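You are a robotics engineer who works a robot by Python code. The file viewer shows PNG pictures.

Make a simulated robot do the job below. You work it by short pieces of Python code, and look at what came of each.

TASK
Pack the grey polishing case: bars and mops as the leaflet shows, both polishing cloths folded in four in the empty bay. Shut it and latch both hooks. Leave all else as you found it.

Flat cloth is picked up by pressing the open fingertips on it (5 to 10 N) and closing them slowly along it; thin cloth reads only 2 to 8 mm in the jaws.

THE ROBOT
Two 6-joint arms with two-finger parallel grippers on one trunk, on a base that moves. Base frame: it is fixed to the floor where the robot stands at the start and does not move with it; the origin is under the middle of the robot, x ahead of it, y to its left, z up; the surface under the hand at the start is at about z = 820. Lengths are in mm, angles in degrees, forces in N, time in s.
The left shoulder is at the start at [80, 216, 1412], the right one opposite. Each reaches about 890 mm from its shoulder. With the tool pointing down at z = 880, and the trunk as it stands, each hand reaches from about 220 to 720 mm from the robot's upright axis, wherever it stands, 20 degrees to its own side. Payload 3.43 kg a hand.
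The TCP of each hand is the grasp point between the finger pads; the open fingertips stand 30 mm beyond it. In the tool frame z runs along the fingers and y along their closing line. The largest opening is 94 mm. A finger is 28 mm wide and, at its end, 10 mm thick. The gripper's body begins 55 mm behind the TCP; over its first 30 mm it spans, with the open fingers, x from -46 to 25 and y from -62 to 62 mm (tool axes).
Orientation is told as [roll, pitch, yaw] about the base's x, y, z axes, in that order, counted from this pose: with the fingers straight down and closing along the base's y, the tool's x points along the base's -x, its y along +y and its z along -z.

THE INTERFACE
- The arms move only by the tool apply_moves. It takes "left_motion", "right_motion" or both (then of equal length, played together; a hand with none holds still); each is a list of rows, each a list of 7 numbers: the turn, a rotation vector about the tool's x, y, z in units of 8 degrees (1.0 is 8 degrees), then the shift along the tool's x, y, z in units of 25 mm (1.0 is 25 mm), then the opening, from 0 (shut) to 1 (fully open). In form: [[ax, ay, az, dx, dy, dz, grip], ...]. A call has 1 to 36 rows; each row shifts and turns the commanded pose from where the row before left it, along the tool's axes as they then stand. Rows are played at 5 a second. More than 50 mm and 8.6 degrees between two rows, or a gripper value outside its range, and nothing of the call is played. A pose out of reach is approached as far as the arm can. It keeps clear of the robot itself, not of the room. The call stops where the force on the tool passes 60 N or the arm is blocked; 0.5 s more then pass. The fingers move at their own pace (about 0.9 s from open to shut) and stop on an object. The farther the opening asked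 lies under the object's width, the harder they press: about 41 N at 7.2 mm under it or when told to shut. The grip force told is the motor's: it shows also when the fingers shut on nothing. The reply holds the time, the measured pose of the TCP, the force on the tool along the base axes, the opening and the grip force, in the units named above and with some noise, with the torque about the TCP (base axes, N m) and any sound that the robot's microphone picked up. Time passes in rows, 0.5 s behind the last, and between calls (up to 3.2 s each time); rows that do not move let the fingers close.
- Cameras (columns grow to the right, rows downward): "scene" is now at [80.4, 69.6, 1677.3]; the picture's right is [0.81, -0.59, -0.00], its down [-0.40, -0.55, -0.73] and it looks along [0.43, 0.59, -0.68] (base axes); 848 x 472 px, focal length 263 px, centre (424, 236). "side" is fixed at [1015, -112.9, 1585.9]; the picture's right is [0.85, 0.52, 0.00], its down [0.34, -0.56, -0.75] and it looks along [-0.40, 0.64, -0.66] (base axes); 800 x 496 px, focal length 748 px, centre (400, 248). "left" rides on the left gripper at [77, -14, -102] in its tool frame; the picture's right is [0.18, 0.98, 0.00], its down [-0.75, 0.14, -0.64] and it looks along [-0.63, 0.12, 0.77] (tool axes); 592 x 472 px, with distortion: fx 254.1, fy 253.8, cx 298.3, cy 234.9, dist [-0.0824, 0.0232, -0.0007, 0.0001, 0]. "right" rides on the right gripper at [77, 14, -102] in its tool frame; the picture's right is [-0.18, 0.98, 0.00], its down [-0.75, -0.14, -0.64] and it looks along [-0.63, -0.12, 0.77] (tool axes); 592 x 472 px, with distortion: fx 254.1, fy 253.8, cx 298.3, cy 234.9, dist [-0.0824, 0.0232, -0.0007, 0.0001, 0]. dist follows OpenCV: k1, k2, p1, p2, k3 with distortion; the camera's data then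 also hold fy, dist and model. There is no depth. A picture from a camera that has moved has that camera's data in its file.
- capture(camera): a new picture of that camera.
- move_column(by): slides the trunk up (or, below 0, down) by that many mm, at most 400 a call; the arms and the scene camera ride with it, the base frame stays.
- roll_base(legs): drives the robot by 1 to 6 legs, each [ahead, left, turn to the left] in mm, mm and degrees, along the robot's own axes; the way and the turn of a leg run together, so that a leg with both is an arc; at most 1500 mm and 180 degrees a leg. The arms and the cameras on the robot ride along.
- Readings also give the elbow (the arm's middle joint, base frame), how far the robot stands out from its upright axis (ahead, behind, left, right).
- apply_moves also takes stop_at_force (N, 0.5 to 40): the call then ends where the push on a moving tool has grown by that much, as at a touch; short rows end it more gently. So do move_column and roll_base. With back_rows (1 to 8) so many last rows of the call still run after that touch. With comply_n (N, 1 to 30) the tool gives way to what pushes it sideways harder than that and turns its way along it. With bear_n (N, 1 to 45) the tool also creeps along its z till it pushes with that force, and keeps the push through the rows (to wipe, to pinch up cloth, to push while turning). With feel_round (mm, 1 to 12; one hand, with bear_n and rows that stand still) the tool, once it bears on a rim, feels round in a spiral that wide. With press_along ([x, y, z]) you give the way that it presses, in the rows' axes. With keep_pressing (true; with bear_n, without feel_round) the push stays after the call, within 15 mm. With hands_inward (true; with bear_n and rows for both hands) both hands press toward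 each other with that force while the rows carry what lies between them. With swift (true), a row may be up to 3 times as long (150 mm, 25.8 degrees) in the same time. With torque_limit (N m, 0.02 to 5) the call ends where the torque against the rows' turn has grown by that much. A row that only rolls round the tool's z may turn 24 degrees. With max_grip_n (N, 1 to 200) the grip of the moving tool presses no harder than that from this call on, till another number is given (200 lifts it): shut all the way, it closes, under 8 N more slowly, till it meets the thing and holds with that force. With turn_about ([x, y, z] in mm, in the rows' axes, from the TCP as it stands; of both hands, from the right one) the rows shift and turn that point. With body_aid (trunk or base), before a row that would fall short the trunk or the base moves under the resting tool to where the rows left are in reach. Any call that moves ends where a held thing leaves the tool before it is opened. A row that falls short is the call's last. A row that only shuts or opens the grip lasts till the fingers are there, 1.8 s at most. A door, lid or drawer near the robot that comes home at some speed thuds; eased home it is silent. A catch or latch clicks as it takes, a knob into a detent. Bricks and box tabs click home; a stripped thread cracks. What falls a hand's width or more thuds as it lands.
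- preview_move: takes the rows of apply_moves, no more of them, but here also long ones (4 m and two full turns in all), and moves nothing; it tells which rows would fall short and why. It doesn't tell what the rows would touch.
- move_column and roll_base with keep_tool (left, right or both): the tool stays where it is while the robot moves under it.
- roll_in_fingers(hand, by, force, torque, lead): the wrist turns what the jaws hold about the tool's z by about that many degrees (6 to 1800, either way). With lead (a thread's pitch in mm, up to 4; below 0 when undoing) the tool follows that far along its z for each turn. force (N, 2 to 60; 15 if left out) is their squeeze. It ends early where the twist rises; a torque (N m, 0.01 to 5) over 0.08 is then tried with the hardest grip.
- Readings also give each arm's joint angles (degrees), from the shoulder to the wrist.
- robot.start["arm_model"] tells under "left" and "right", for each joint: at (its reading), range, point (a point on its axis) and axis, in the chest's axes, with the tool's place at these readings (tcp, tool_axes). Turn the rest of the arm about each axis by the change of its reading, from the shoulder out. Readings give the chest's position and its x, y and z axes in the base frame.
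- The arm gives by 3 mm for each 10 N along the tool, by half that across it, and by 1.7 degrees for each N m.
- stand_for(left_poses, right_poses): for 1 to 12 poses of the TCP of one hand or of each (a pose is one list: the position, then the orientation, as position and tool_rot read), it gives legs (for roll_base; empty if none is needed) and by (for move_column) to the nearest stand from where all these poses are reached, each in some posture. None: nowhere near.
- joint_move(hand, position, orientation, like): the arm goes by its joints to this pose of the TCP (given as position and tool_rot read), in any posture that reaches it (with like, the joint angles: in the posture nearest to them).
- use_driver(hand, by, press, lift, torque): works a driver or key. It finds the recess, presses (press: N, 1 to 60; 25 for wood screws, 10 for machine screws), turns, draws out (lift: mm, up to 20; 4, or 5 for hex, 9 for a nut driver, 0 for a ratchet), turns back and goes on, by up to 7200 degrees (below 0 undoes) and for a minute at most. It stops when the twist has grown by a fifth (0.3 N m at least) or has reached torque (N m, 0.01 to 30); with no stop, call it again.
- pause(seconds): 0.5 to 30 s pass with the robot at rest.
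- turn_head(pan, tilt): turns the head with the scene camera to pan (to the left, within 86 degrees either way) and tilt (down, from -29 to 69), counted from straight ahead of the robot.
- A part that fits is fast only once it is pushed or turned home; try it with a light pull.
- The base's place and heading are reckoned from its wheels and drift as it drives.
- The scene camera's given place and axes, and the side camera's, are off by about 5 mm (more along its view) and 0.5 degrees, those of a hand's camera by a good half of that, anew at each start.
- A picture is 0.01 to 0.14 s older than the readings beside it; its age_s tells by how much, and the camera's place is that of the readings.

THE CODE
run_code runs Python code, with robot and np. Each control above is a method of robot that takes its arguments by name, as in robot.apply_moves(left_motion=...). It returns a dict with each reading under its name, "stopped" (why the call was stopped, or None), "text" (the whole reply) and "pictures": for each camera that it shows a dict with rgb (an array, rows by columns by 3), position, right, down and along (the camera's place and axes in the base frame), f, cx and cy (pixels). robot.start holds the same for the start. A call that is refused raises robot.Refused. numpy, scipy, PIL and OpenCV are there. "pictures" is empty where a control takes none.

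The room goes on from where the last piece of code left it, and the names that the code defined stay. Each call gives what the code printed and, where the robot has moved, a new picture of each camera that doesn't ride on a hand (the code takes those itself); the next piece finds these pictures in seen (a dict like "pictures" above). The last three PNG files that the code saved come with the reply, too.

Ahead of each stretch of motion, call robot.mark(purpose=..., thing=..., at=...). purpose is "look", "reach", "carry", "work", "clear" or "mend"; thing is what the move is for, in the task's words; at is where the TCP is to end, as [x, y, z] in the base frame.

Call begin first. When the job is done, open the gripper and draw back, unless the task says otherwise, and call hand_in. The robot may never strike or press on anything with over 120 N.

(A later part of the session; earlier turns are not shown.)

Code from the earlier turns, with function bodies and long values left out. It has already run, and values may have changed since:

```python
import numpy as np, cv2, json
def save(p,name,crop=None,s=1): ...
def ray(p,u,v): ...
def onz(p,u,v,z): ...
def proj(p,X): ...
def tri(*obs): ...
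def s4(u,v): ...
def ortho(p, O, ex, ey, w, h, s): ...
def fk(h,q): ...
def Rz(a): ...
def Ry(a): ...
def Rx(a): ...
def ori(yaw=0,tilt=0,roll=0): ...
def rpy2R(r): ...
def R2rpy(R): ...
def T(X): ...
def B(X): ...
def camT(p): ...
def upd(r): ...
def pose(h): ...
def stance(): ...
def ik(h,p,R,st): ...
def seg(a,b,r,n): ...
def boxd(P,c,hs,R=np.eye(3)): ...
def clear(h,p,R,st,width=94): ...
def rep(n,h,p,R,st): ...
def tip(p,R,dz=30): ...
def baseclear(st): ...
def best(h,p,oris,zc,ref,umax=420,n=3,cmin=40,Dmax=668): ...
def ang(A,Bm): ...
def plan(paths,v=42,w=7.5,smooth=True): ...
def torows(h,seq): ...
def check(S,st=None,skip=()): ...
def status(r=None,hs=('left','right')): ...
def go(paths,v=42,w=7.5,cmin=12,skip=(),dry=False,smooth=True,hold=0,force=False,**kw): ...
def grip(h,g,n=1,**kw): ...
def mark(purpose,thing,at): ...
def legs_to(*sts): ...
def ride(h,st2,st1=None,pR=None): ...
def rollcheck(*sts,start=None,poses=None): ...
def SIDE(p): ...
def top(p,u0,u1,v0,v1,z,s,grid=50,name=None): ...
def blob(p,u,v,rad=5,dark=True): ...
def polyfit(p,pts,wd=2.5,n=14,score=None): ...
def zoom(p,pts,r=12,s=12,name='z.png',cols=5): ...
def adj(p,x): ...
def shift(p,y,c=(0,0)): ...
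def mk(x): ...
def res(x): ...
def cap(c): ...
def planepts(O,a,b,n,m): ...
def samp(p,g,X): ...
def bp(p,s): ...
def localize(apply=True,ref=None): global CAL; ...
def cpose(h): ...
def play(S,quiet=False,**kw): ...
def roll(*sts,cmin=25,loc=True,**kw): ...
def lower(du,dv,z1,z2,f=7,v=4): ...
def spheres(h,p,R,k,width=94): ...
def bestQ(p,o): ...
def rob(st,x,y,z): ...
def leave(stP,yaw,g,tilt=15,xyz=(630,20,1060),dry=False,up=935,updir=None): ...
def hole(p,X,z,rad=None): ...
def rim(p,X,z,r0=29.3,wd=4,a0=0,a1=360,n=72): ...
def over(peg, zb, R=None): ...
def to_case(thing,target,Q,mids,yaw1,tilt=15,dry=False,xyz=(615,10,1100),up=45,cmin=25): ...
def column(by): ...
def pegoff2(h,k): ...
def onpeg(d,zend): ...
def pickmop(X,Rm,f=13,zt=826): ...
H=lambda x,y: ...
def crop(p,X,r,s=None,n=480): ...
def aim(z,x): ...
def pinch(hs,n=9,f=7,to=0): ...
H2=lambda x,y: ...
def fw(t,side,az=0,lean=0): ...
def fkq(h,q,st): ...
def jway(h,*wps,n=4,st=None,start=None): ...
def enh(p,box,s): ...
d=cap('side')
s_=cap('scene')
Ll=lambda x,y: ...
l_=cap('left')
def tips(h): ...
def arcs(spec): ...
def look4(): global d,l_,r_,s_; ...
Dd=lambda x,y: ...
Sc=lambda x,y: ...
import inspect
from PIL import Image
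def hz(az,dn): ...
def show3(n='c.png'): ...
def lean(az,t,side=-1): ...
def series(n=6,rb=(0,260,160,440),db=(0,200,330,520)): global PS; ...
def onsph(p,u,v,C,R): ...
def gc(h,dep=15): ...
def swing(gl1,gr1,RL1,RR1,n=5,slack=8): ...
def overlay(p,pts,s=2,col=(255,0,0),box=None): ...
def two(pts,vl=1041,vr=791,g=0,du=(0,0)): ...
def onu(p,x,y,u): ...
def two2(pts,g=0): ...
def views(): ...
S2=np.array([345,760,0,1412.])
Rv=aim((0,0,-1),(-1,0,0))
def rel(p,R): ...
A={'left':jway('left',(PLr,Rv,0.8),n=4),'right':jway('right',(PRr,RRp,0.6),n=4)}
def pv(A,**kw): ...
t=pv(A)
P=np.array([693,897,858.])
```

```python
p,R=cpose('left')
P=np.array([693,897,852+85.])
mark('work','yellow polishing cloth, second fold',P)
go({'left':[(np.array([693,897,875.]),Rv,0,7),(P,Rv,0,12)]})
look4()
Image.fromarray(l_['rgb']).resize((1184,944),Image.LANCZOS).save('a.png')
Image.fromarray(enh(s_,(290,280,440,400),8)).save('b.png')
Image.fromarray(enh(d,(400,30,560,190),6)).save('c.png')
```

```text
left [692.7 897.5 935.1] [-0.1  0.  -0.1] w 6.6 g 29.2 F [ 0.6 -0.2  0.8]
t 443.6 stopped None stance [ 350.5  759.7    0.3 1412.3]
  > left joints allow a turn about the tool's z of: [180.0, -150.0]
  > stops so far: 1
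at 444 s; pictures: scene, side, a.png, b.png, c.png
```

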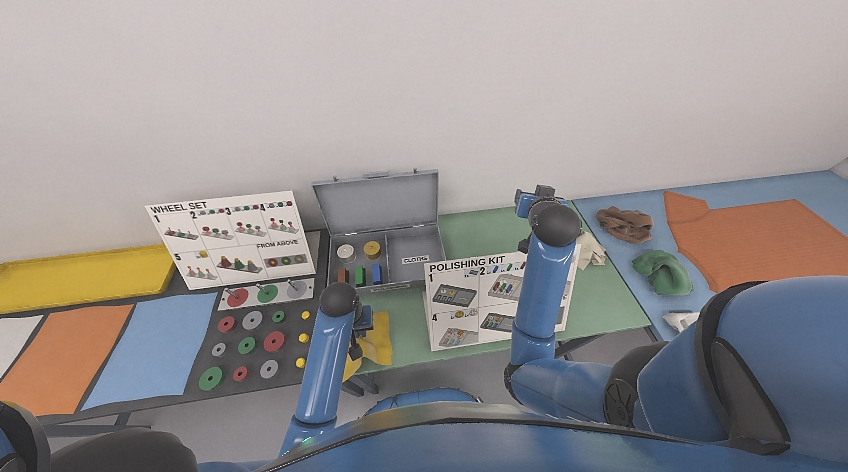

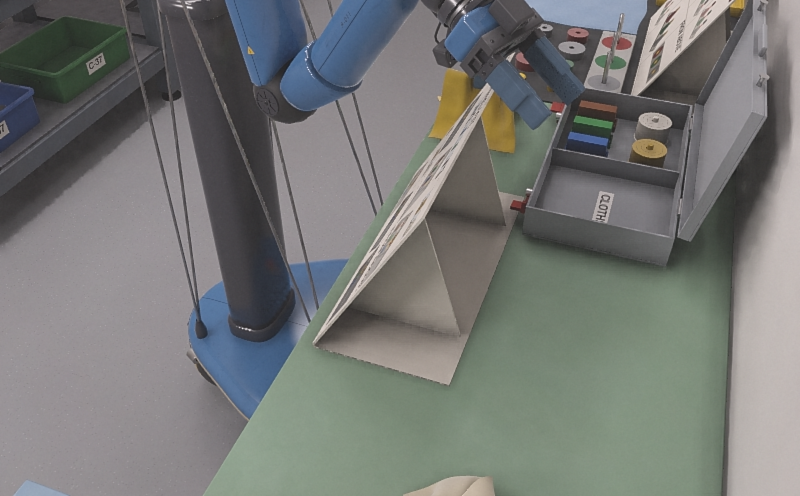

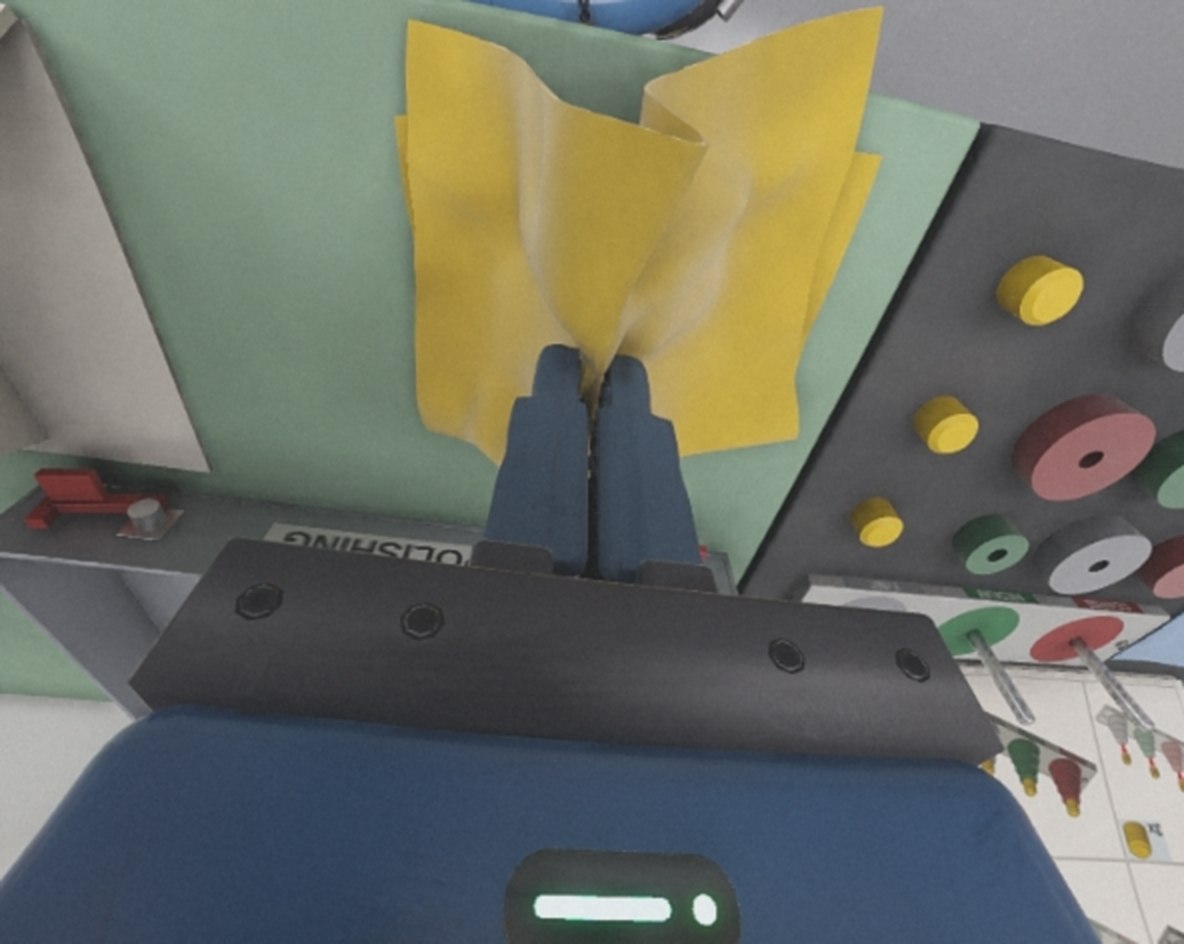

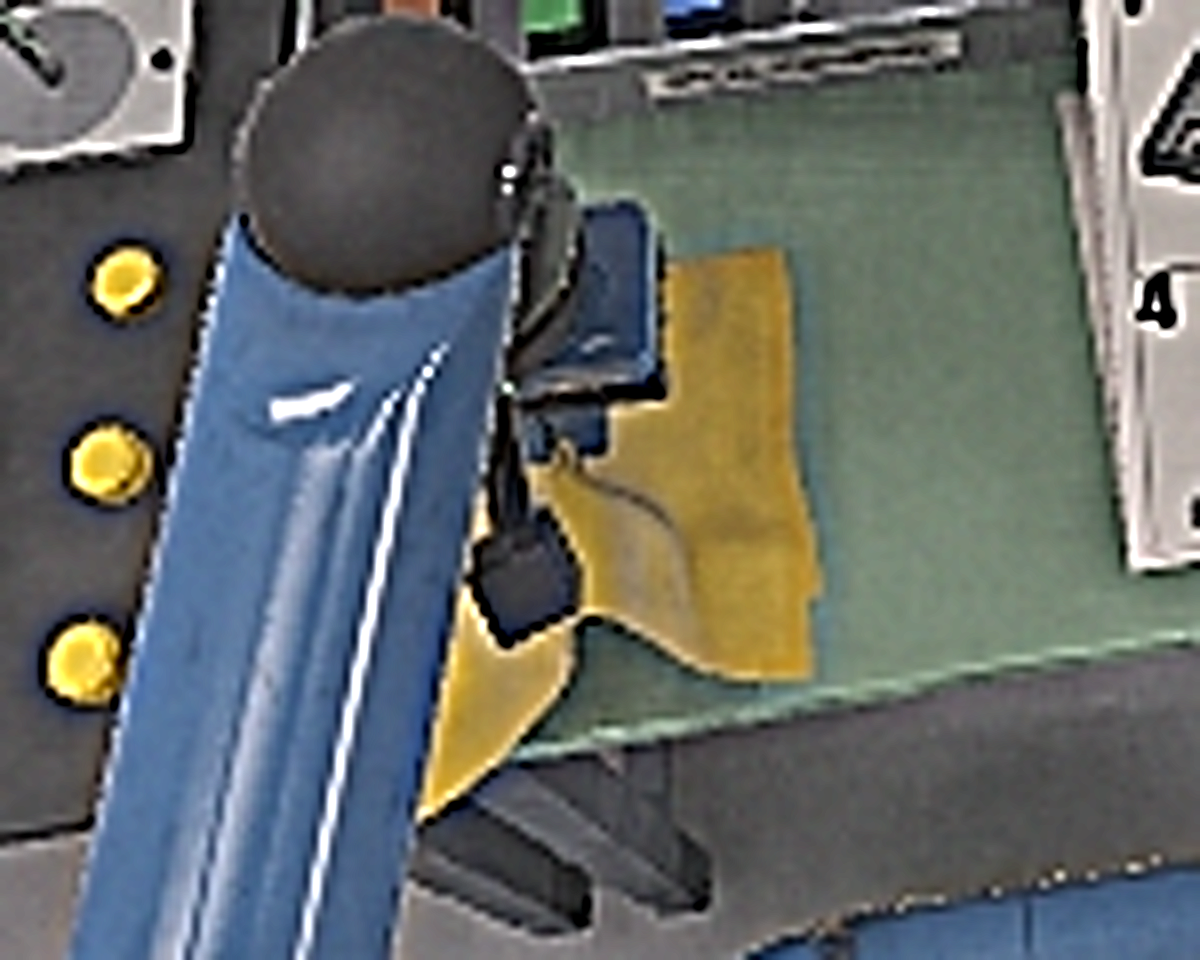

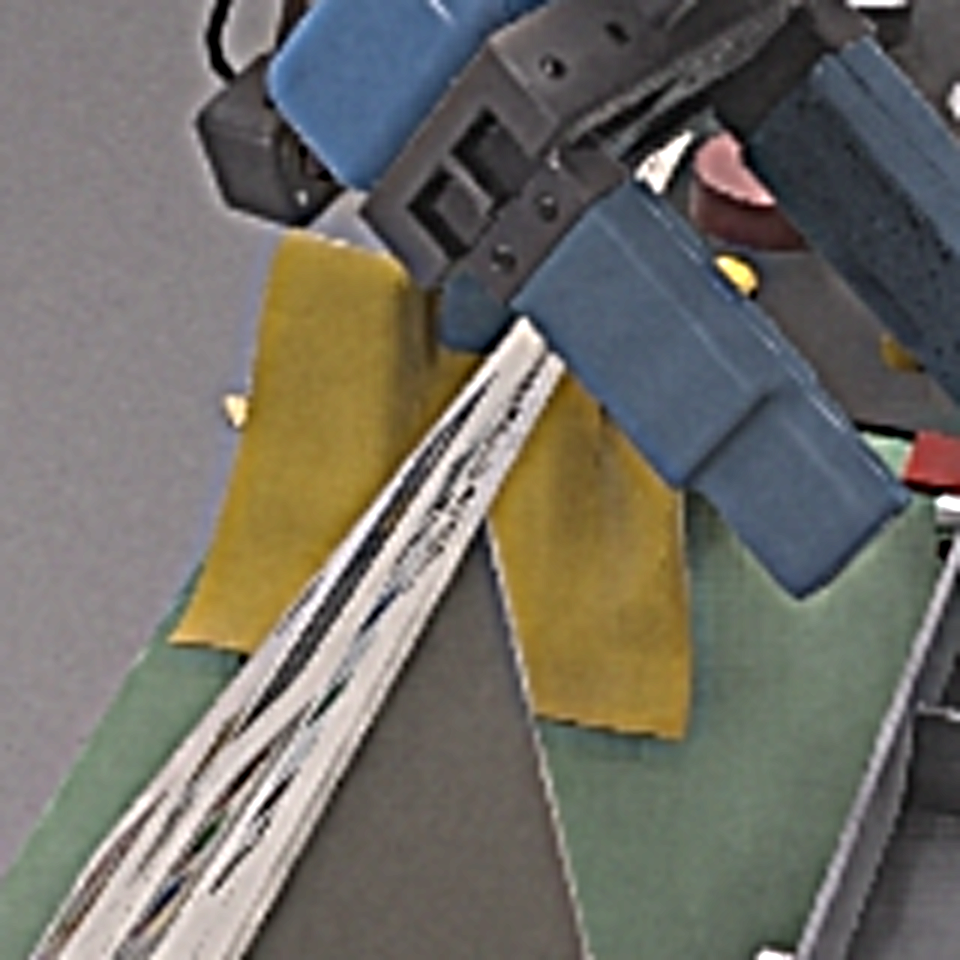

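```python
R1=Ry(-5)@Rv;R2=Rx(-8)@Ry(-5)@Rv
A={'left':[(tip(np.array([695,897,965.]),Rv),Rv,0,12),(tip(np.array([720,893,1020.]),Rv),Rv,0,14),(tip(np.array([800,875,1045.]),R1),R1,0,18),(tip(np.array([900,830,1045.]),R1),R1,0,18),(tip(np.array([950,760,1040.]),R2),R2,0,16),(tip(np.array([955,715,1020.]),R2),R2,0,10)]}
go(A,dry=True);print(pv(A))
for w in A['left']: rep('w','left',w[0],w[1],stance())
```

```text
check {'left': {'rows': 33, 'clear': (77, 'leaflet', 32), 'D': 577, 'bad': [(1, [-17.0, -10.0, 0.0, 126.0, 0.0, -116.0, 17.0]), (2, [-17.0, -9.0, 0.0, 127.0, 0.0, -118.0, 17.0]), (3, [-17.0, -8.0, 0.0, 129.0, 0.0, -120.0, 17.0])]}}
left hand would fall short: row 3, 4, 5, 6, 7, 8, 9, 10, 11 (row 3: joint 5 at its end (1 is at the shoulder); short by 12.0 mm and 0.0 degrees; another posture of the arm reaches the last pose; with body_aid the robot looks for a place from which the rows are in reach)
w left LIMIT D349 [ -17.   -6.    0.  131.    0. -125.   16.] [('leaflet', 124), ('leafsup', 208)]
w left LIMIT D341 [ -16.    3.    0.  133.    0. -136.   16.] [('leaflet', 121), ('leafsup', 210)]
w left LIMIT D388 [ -16.   14.    0.  124.   -2. -133.   15.] [('leaflet', 101), ('leafsup', 201)]
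w left LIMIT D492 [ -18.   28.    0.  101.   -2. -124.   17.] [('leaflet', 112), ('lid', 175)]
w left ok D551 [ -20.   36.    0.   85.    6. -113.   23.] [('leaflet', 98), ('lid', 124)]
w left ok D577 [ -25.   38.    0.   78.    5. -107.   27.] [('leaflet', 77), ('lid', 115)]
at 444 s; pictures: scene, side
```

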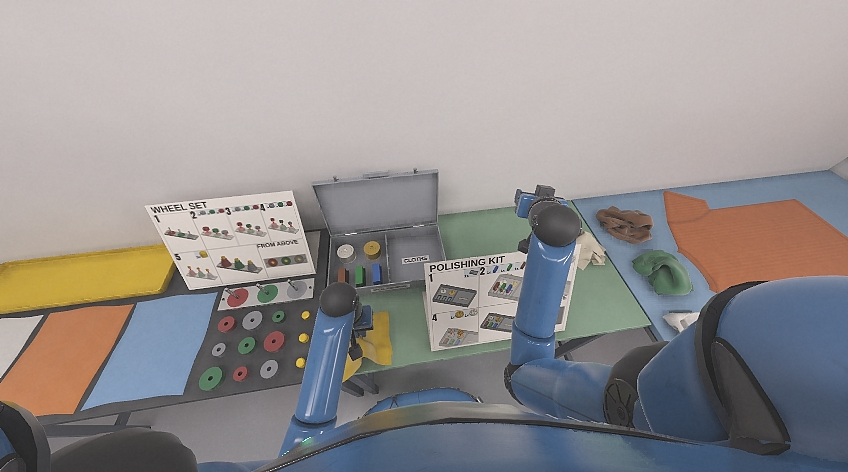

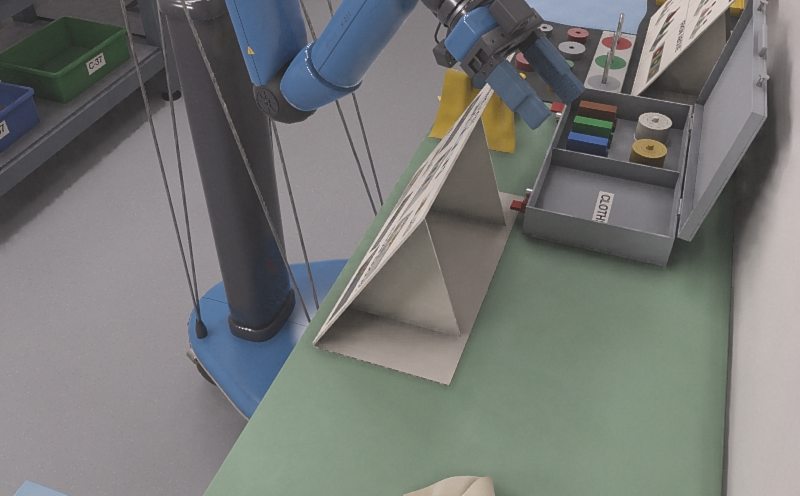

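```python
def LT(t,ln=0,yw=0): return Rz(yw)@Rx(-ln)@Ry(-t)@Rv
def W(P,R,g=0,v=None):
    w=(tip(np.array(P,float),R),R,g);return w if v is None else w+(v,)
A={'left':[W((697,897,955),LT(11),0,10),W((720,893,1005),LT(21),0,13),W((790,875,1035),LT(23,4),0,18),W((890,830,1035),LT(17,8),0,18),W((948,760,1025),LT(7,8),0,16),W((955,715,1005),LT(4,8),0,10)]}
go(A,dry=True);print(pv(A))
for w in A['left']: rep('w','left',w[0],w[1],stance())
```

```text
check {'left': {'rows': 33, 'clear': (71, 'leaflet', 32), 'D': 585, 'bad': []}}
every row is in reach
w left ok D328 [ -20.  -14.    0.  136.   -4. -111.   18.] [('leaflet', 124), ('leafsup', 208)]
w left ok D291 [ -22.  -13.    0.  143.   -8. -110.   18.] [('leaflet', 120), ('leafsup', 207)]
w left ok D325 [ -18.   -0.    0.  136.   -4. -112.   16.] [('leaflet', 102), ('leafsup', 198)]
w left ok D437 [ -17.   17.    0.  113.    3. -112.   19.] [('leaflet', 100), ('leafsup', 174)]
w left ok D546 [ -21.   33.    0.   87.    5. -110.   23.] [('leaflet', 83), ('lid', 126)]
w left ok D585 [ -24.   38.    0.   75.    6. -106.   26.] [('leaflet', 71), ('lid', 111)]
at 444 s; pictures: scene, side
```

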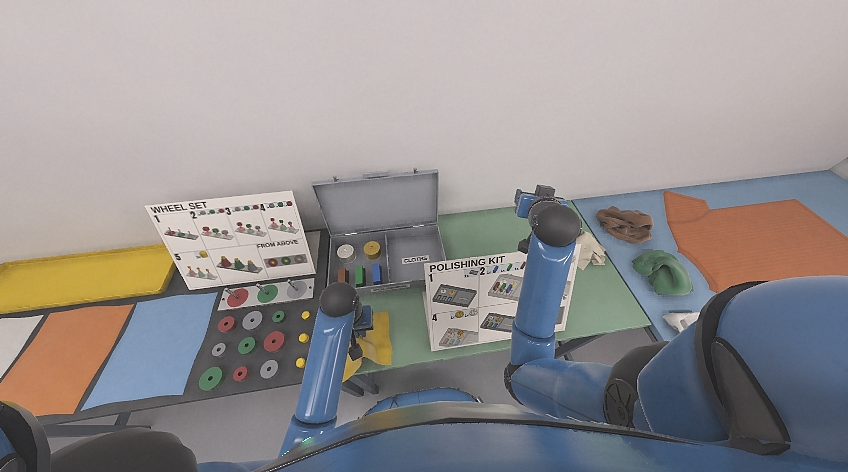

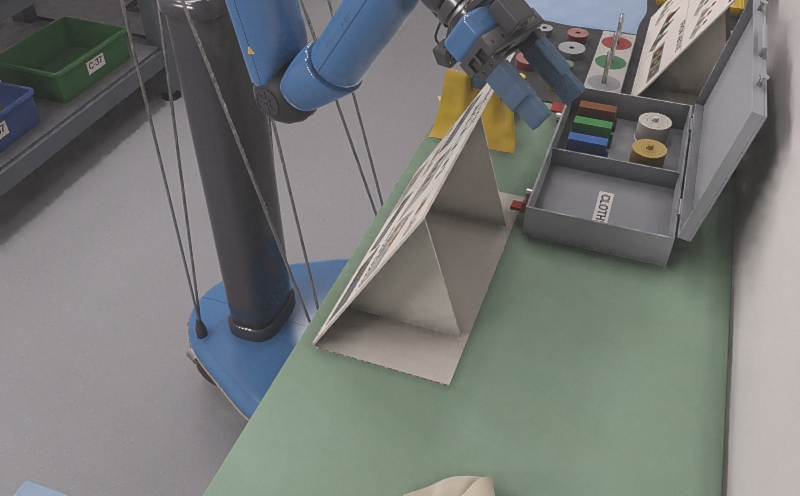

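```python
mark('carry','yellow polishing cloth',A['left'][-1][0])
go(A)
look4()
Image.fromarray(l_['rgb']).resize((1184,944),Image.LANCZOS).save('a.png')
Image.fromarray(enh(s_,(350,190,470,310),8)).save('b.png')
Image.fromarray(enh(d,(510,50,710,270),5)).save('c.png')
```

```text
left [ 953.3  719.4 1030.6] [-7.7 -4.1  0.7] w 6.5 g 29.3 F [-0.3 -1.2  1.4]
t 450.6 stopped None stance [ 350.7  759.6    0.3 1412.3]
  > left joints allow a turn about the tool's z of: [190.0, -140.0]
  > stops so far: 1
at 451 s; pictures: scene, side, a.png, b.png, c.png
```

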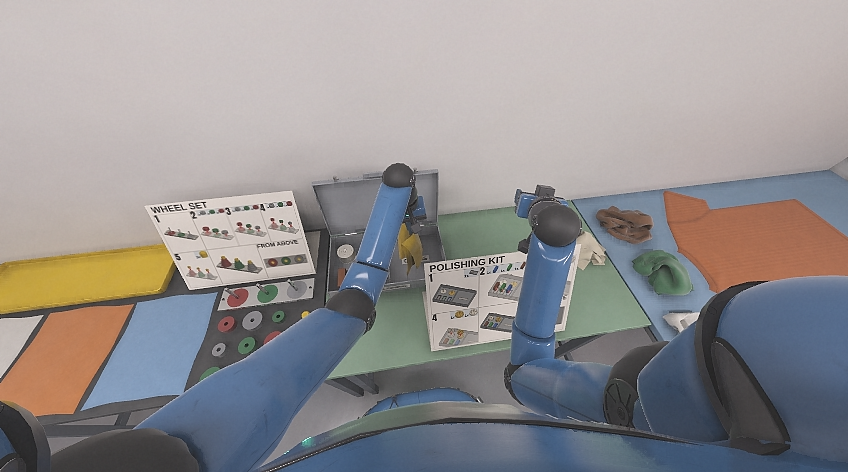

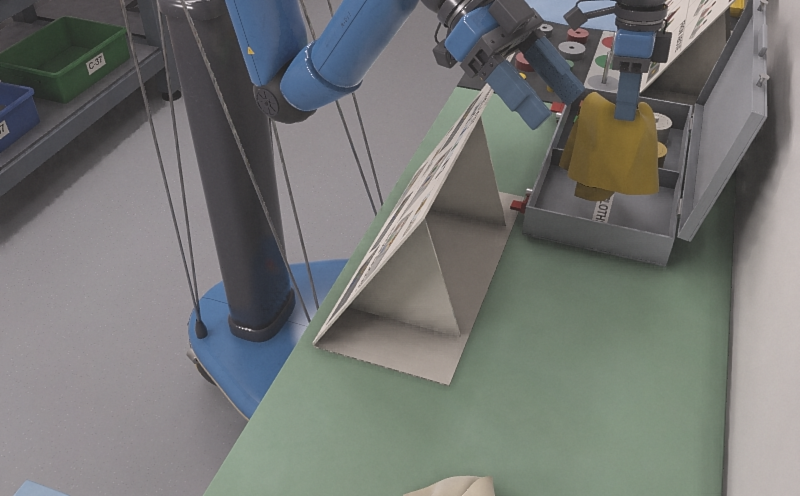

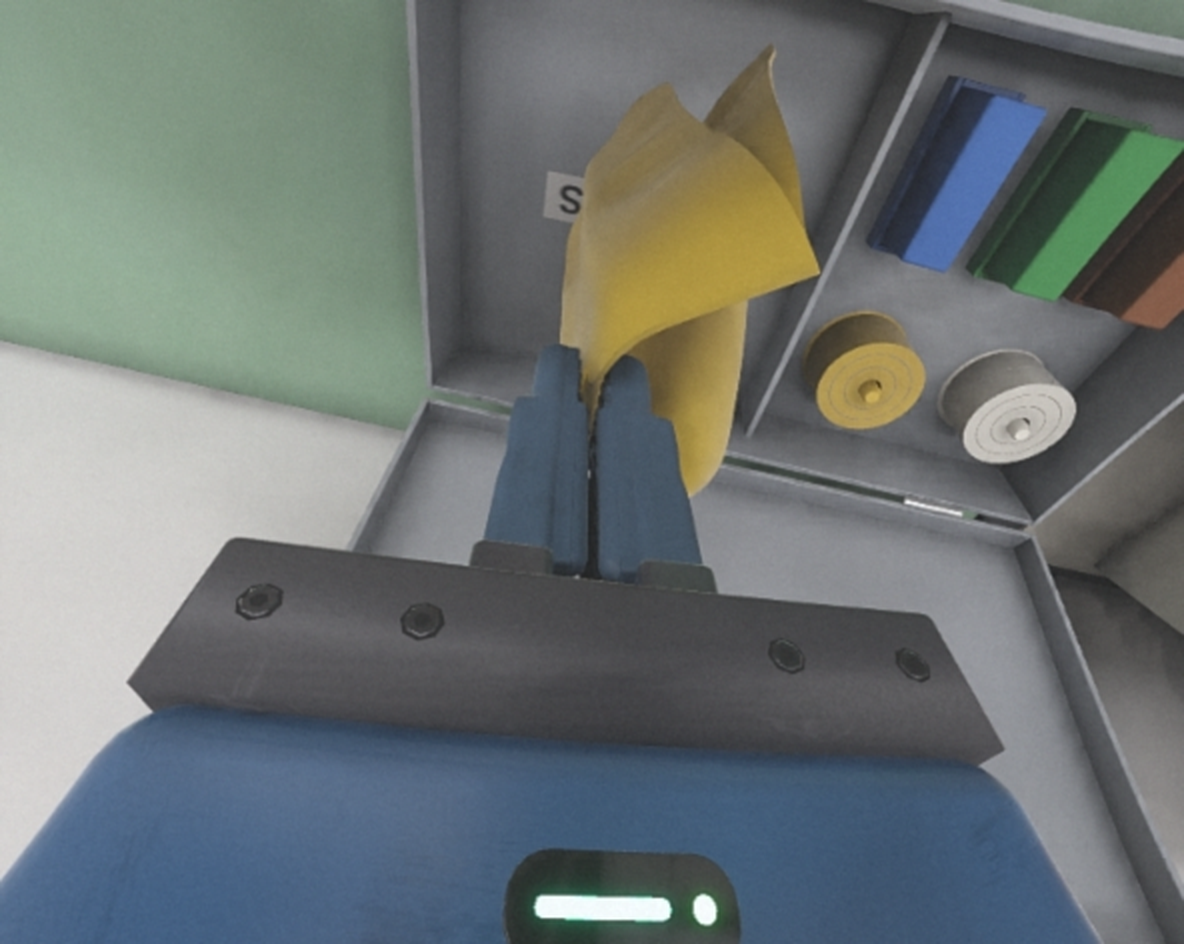

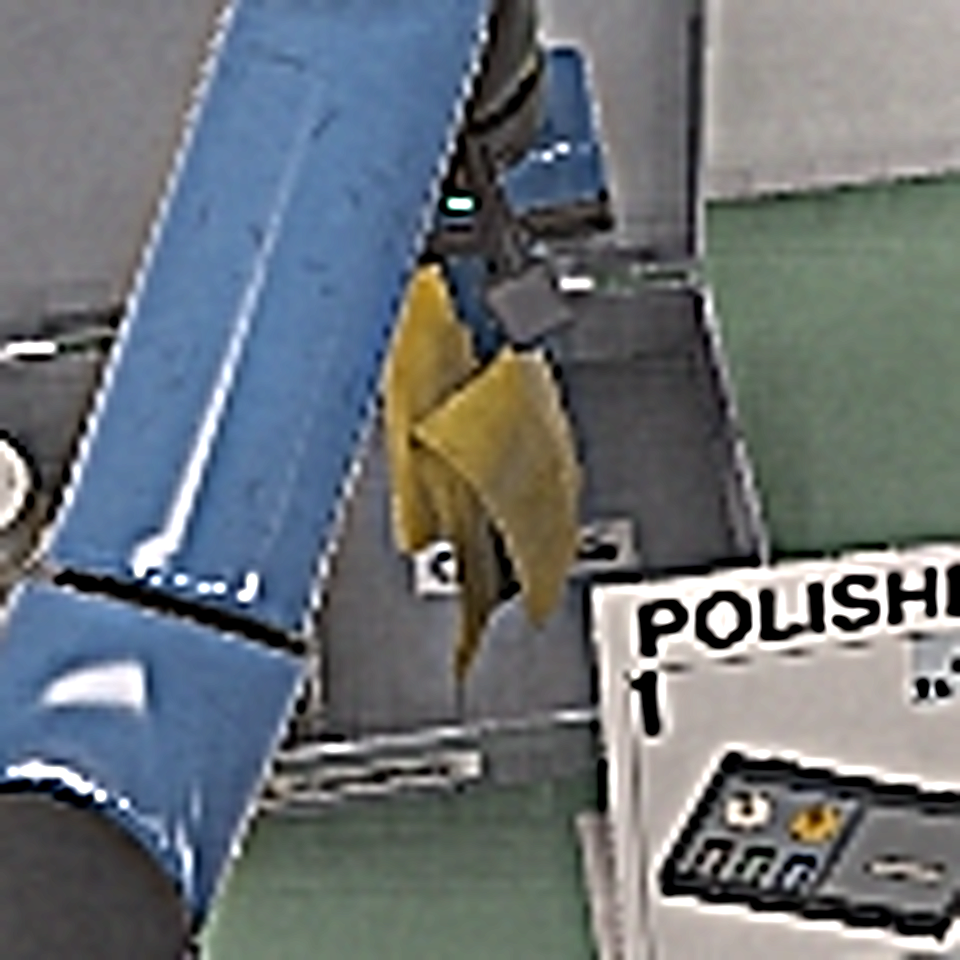

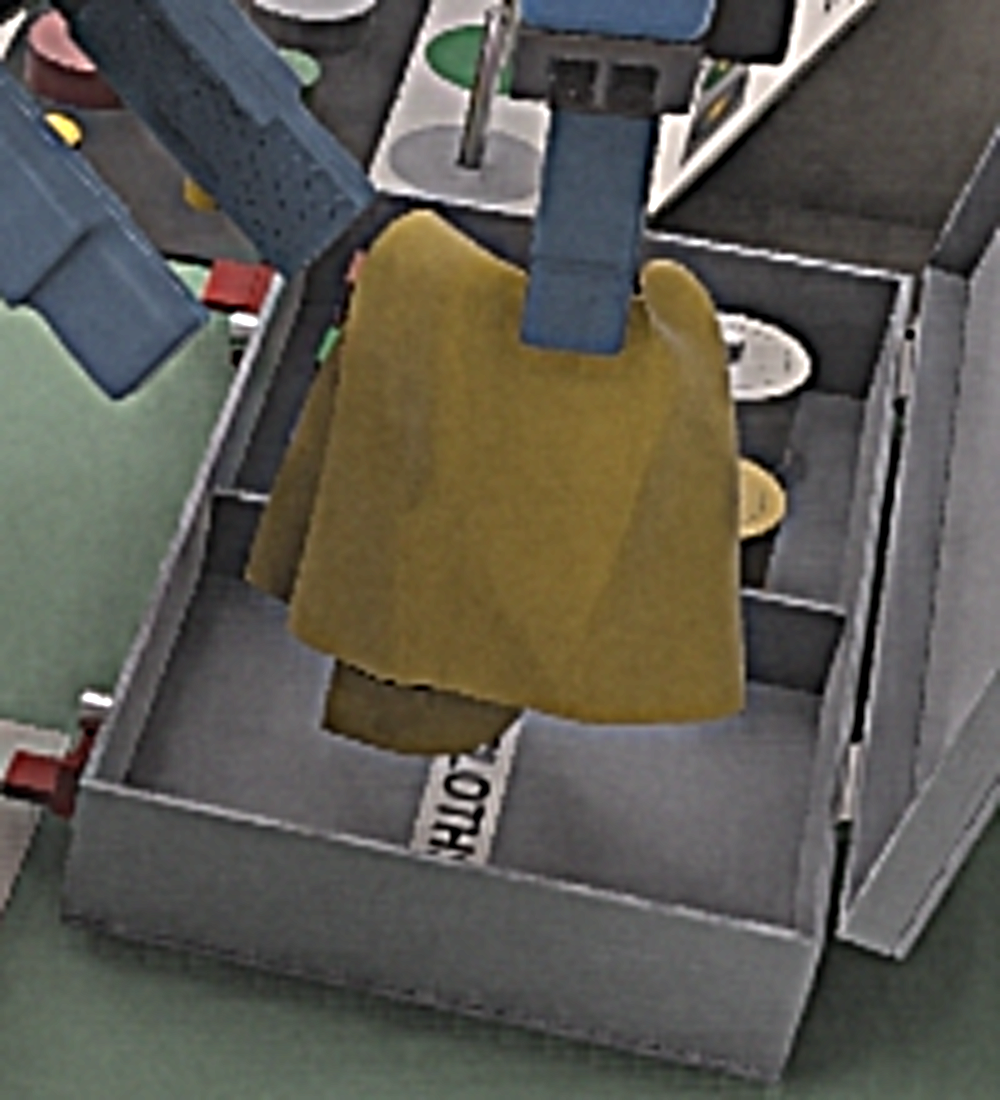

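```python
S_=lambda x,y:(s_,350+x/8-.44,190+y/8-.44)
D_=lambda x,y:(d,510+x/5-.4,50+y/5-.4)
L_=lambda x,y:(l_,x/2-.25,y/2-.25)
print('ridge near',tri(S_(412,432),L_(818,272)))
print('left near corner',tri(S_(460,680),D_(248,578),L_(772,47)))
print('right near corner',tri(S_(540,625),D_(292,630),L_(668,85)))
def onv(p,x,y,v):
    o,dd=ray(p,x,y);return o+dd*(v-o[1])/dd[1]
for v in (700,720,740): print(v,'inner',np.round(onv(*D_(325,725),v)),np.round(onv(*D_(440,752),v)),'far corner',np.round(onv(*D_(745,712),v)),'mid',np.round(onv(*D_(540,715),v)))
ims=[cap('side')['rgb'][70:230,540:690] for i in range(3)]
Image.fromarray(np.hstack(ims)).resize((1800,640),Image.LANCZOS).save('a.png')
```

```text
ridge near (array([909.2, 762.9, 999.6]), [1.6927482508408163, 1.6927482508406833])
left near corner (array([870.6, 753.2, 870.1]), [3.3616310820120807, 0.8740739007241698, 3.76753069305871])
right near corner (array([890. , 717.3, 877.5]), [3.2627315370805374, 1.9648503236925516, 3.763285737302251])
700 inner [909. 700. 857.] [946. 700. 856.] far corner [1032.  700.  895.] mid [973. 700. 878.]
720 inner [908. 720. 842.] [945. 720. 842.] far corner [1033.  720.  881.] mid [973. 720. 864.]
740 inner [906. 740. 828.] [945. 740. 827.] far corner [1034.  740.  867.] mid [973. 740. 850.]
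at 451 s; pictures: a.png
```

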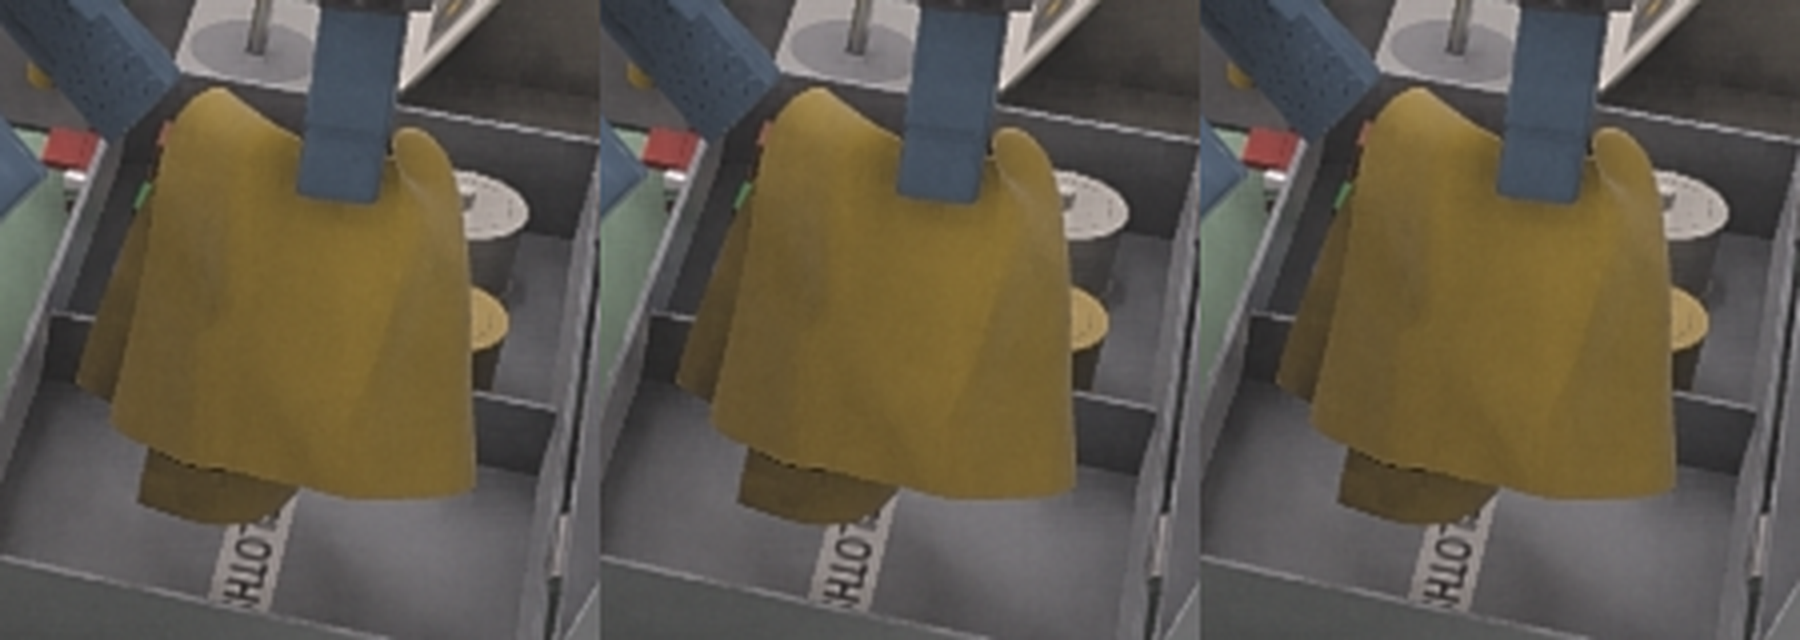

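```python
st=stance()
def LF(t,ln,turn=180): return Rx(-ln)@Ry(-t)@Rv@Rz(turn)
for P,t,ln,tu in (((945,715,1005),4,5,180),((945,648,980),4,8,180),((945,700,925),4,20,180),((945,780,850),4,35,180),((945,780,850),10,35,180),((945,780,850),8,35,175),((945,780,850),8,40,172)):
    R=LF(t,ln,tu);rep(str((P,t,ln,tu)),'left',tip(np.array(P,float),R),R,st)
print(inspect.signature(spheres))
```

```text
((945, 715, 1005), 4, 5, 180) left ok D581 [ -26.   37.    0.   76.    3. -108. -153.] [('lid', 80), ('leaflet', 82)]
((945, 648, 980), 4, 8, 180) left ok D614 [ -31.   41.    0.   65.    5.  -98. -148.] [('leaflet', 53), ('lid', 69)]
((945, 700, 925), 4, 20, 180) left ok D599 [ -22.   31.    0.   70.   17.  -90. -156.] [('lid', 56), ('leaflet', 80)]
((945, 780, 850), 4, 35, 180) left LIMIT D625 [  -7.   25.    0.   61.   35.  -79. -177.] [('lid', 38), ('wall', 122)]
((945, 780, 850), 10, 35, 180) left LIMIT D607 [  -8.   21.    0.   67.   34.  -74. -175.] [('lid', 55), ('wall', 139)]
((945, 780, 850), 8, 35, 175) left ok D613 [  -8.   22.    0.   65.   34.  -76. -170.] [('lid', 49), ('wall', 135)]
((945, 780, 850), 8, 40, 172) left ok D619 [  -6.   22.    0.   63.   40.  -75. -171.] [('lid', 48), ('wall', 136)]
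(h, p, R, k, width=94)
at 451 s; pictures: none, as the robot has not moved
```

```python
A={'left':[W((953,714,1025),LF(6,8,30)),W((950,706,1032),LF(7,8,75)),W((947,692,1032),LF(7,7,120)),W((945,672,1025),LF(6,6,160)),W((945,662,1000),LF(5,6,176))]}
go(A,dry=True);print(pv(A))
mark('carry','yellow polishing cloth',A['left'][-1][0])
go(A)
def bayviews():
    look4()
    Image.fromarray(l_['rgb']).resize((1184,944),Image.LANCZOS).save('a.png')
    Image.fromarray(enh(s_,(350,190,470,310),8)).save('b.png')
    Image.fromarray(enh(d,(510,50,710,270),5)).save('c.png')
bayviews()
```

```text
check {'left': {'rows': 26, 'clear': (62, 'leaflet', 25), 'D': 601, 'bad': []}}
every row is in reach
left [ 943.2  664.6 1025.8] [   6.2    4.6 -175.4] w 3.2 g 15.9 F [-1.6 -2.   1.7]
t 456.8 stopped None stance [ 350.7  759.7    0.3 1412.3]
  > left joints allow a turn about the tool's z of: [20.0, -310.0]
  > stops so far: 1
at 459 s; pictures: scene, side, a.png, b.png, c.png
```

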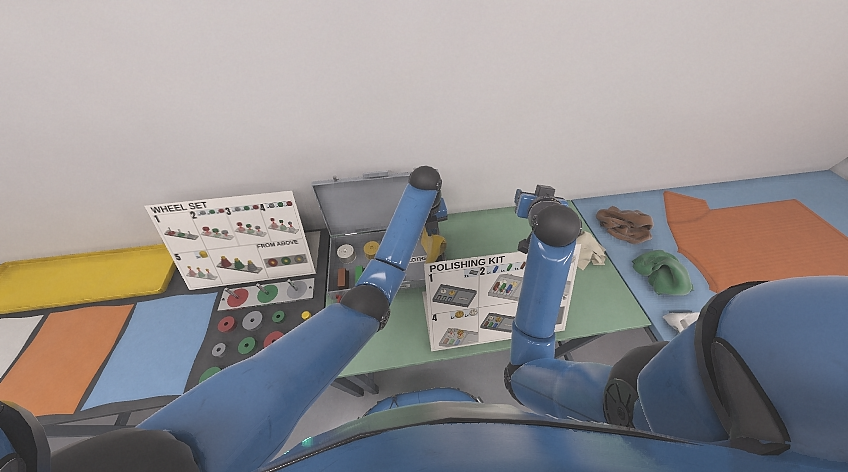

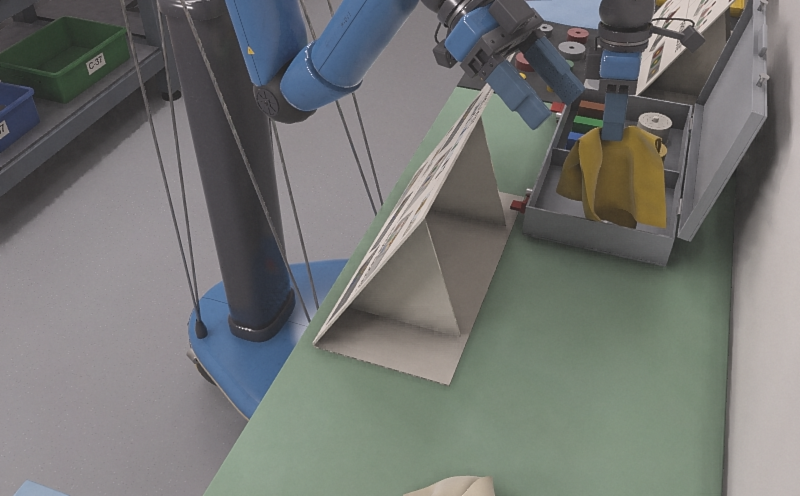

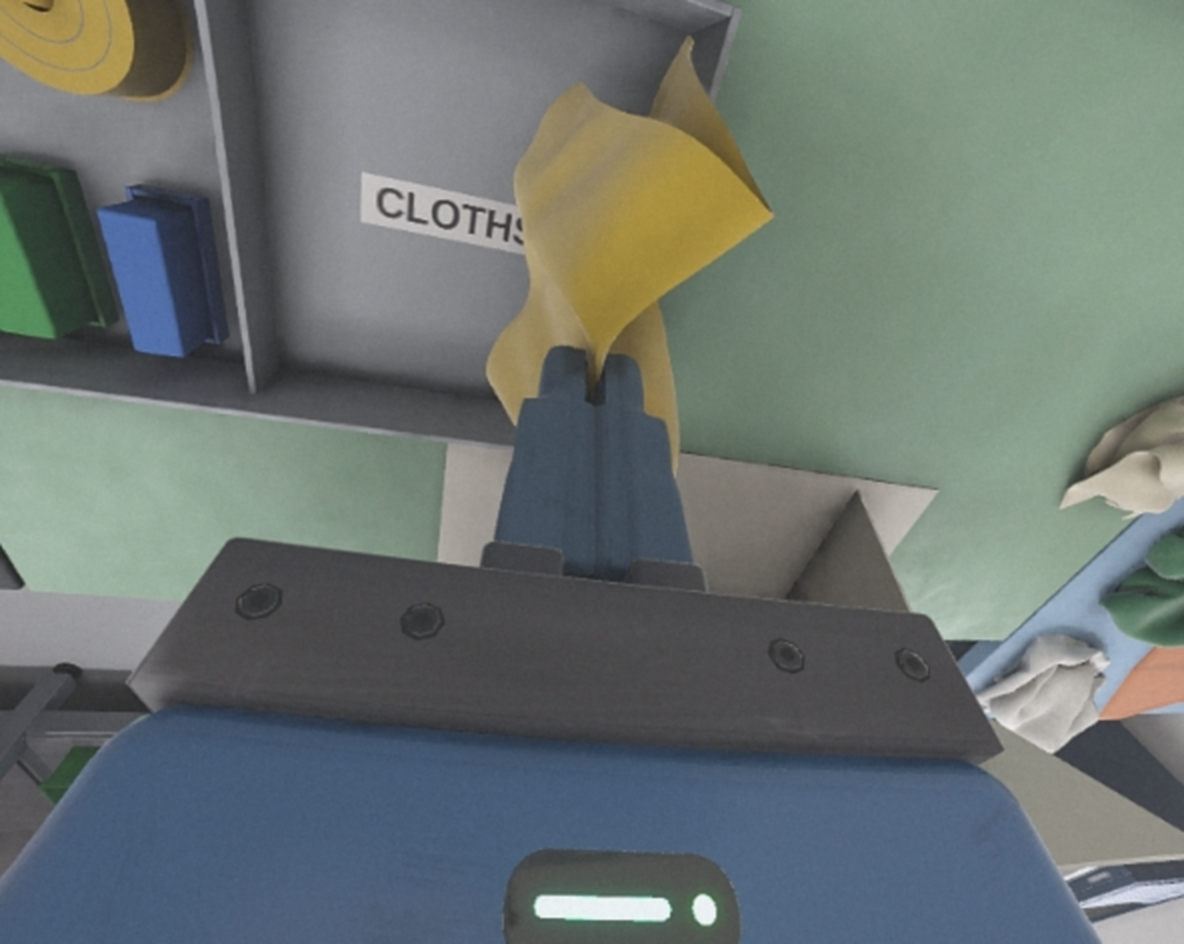

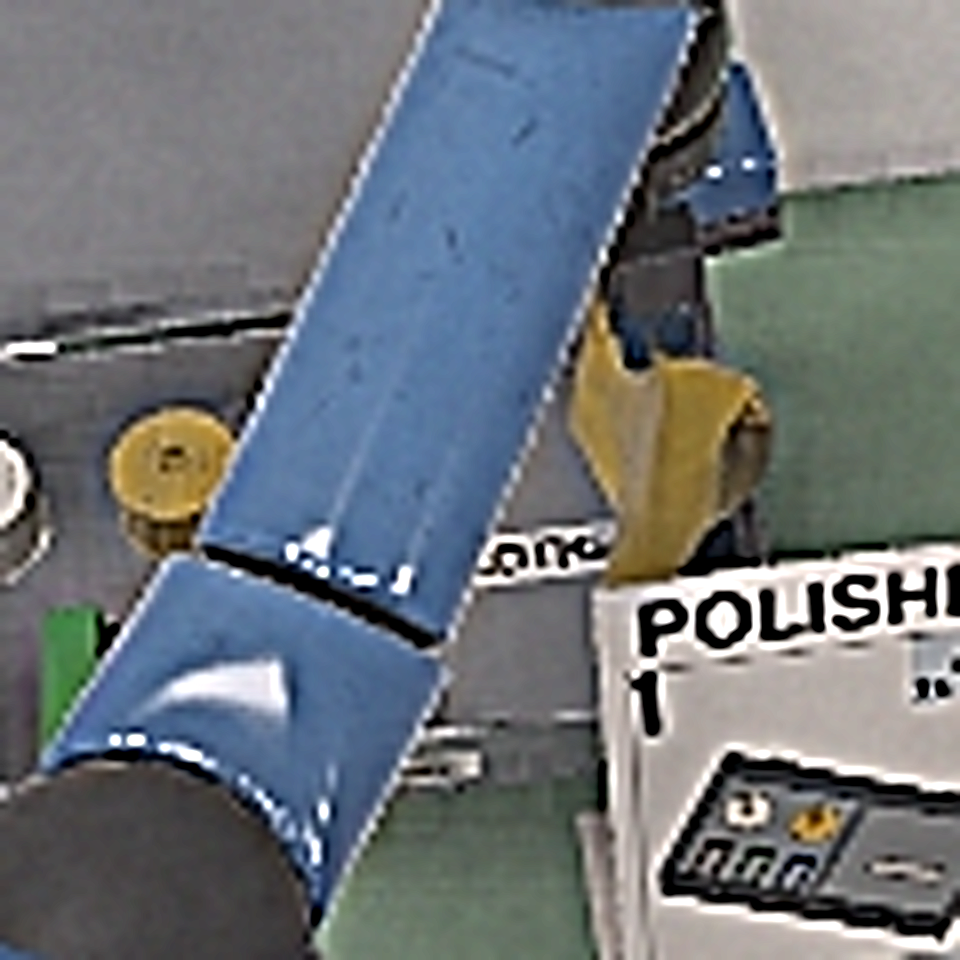

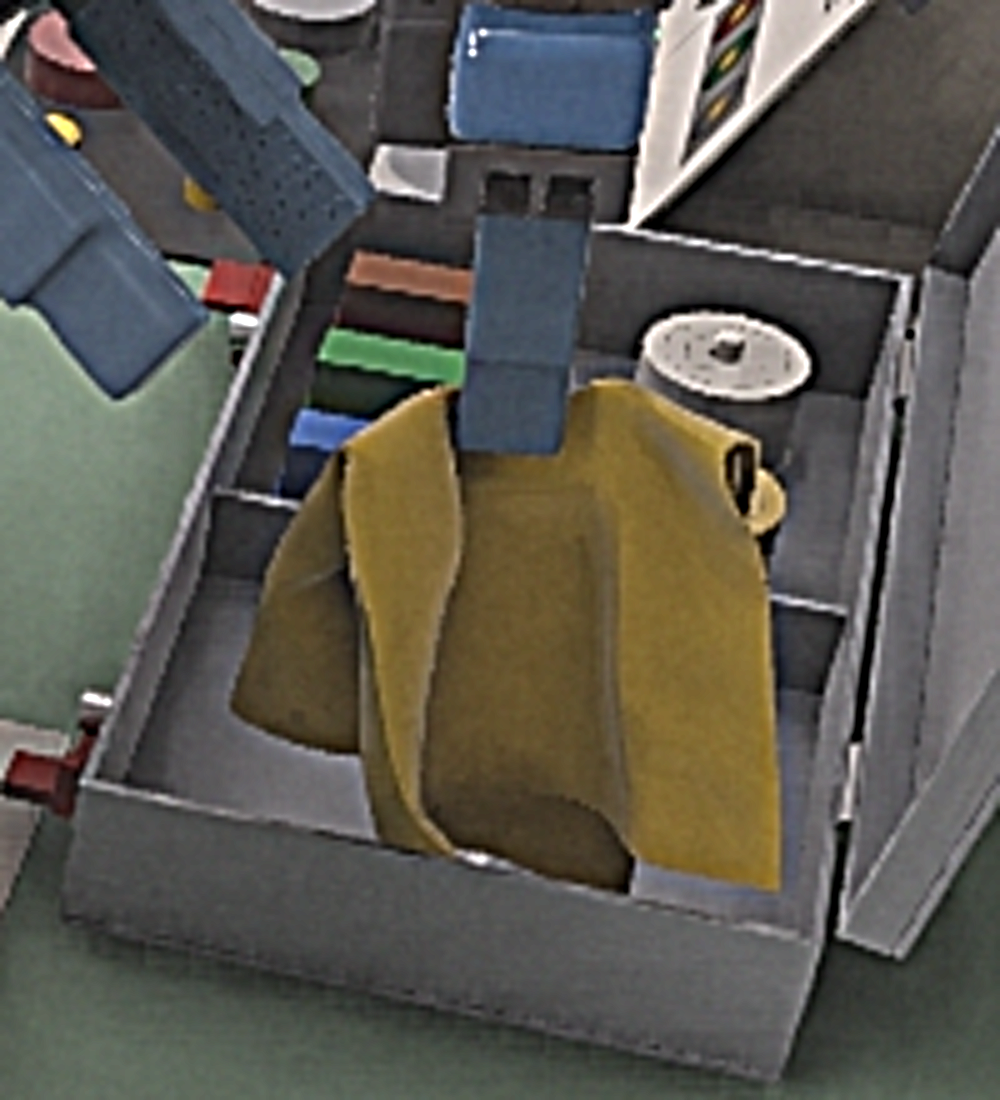

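```python
A={'left':[W((927,667,985),LF(5,6,176),0,8),W((936,680,962),LF(5,9,176),0,8),W((955,700,938),LF(6,15,175),0,9),W((962,728,912),LF(7,22,174),0,10),W((960,756,886),LF(8,29,173),0,10),W((957,780,862),LF(8,36,173),0,9)]}
go(A,dry=True)
mark('carry','yellow polishing cloth',A['left'][-1][0])
go(A)
bayviews()
```

```text
check {'left': {'rows': 26, 'clear': (40, 'lid', 25), 'D': 616, 'bad': []}}
left [952.9 797.8 883. ] [  36.3    2.1 -169.6] w 3.2 g 15.6 F [-0.5 -1.2  1.5]
t 463.9 stopped None stance [ 350.6  759.7    0.3 1412.3]
  > left joints allow a turn about the tool's z of: [0.0, -340.0]
  > stops so far: 1
at 464 s; pictures: scene, side, a.png, b.png, c.png
```

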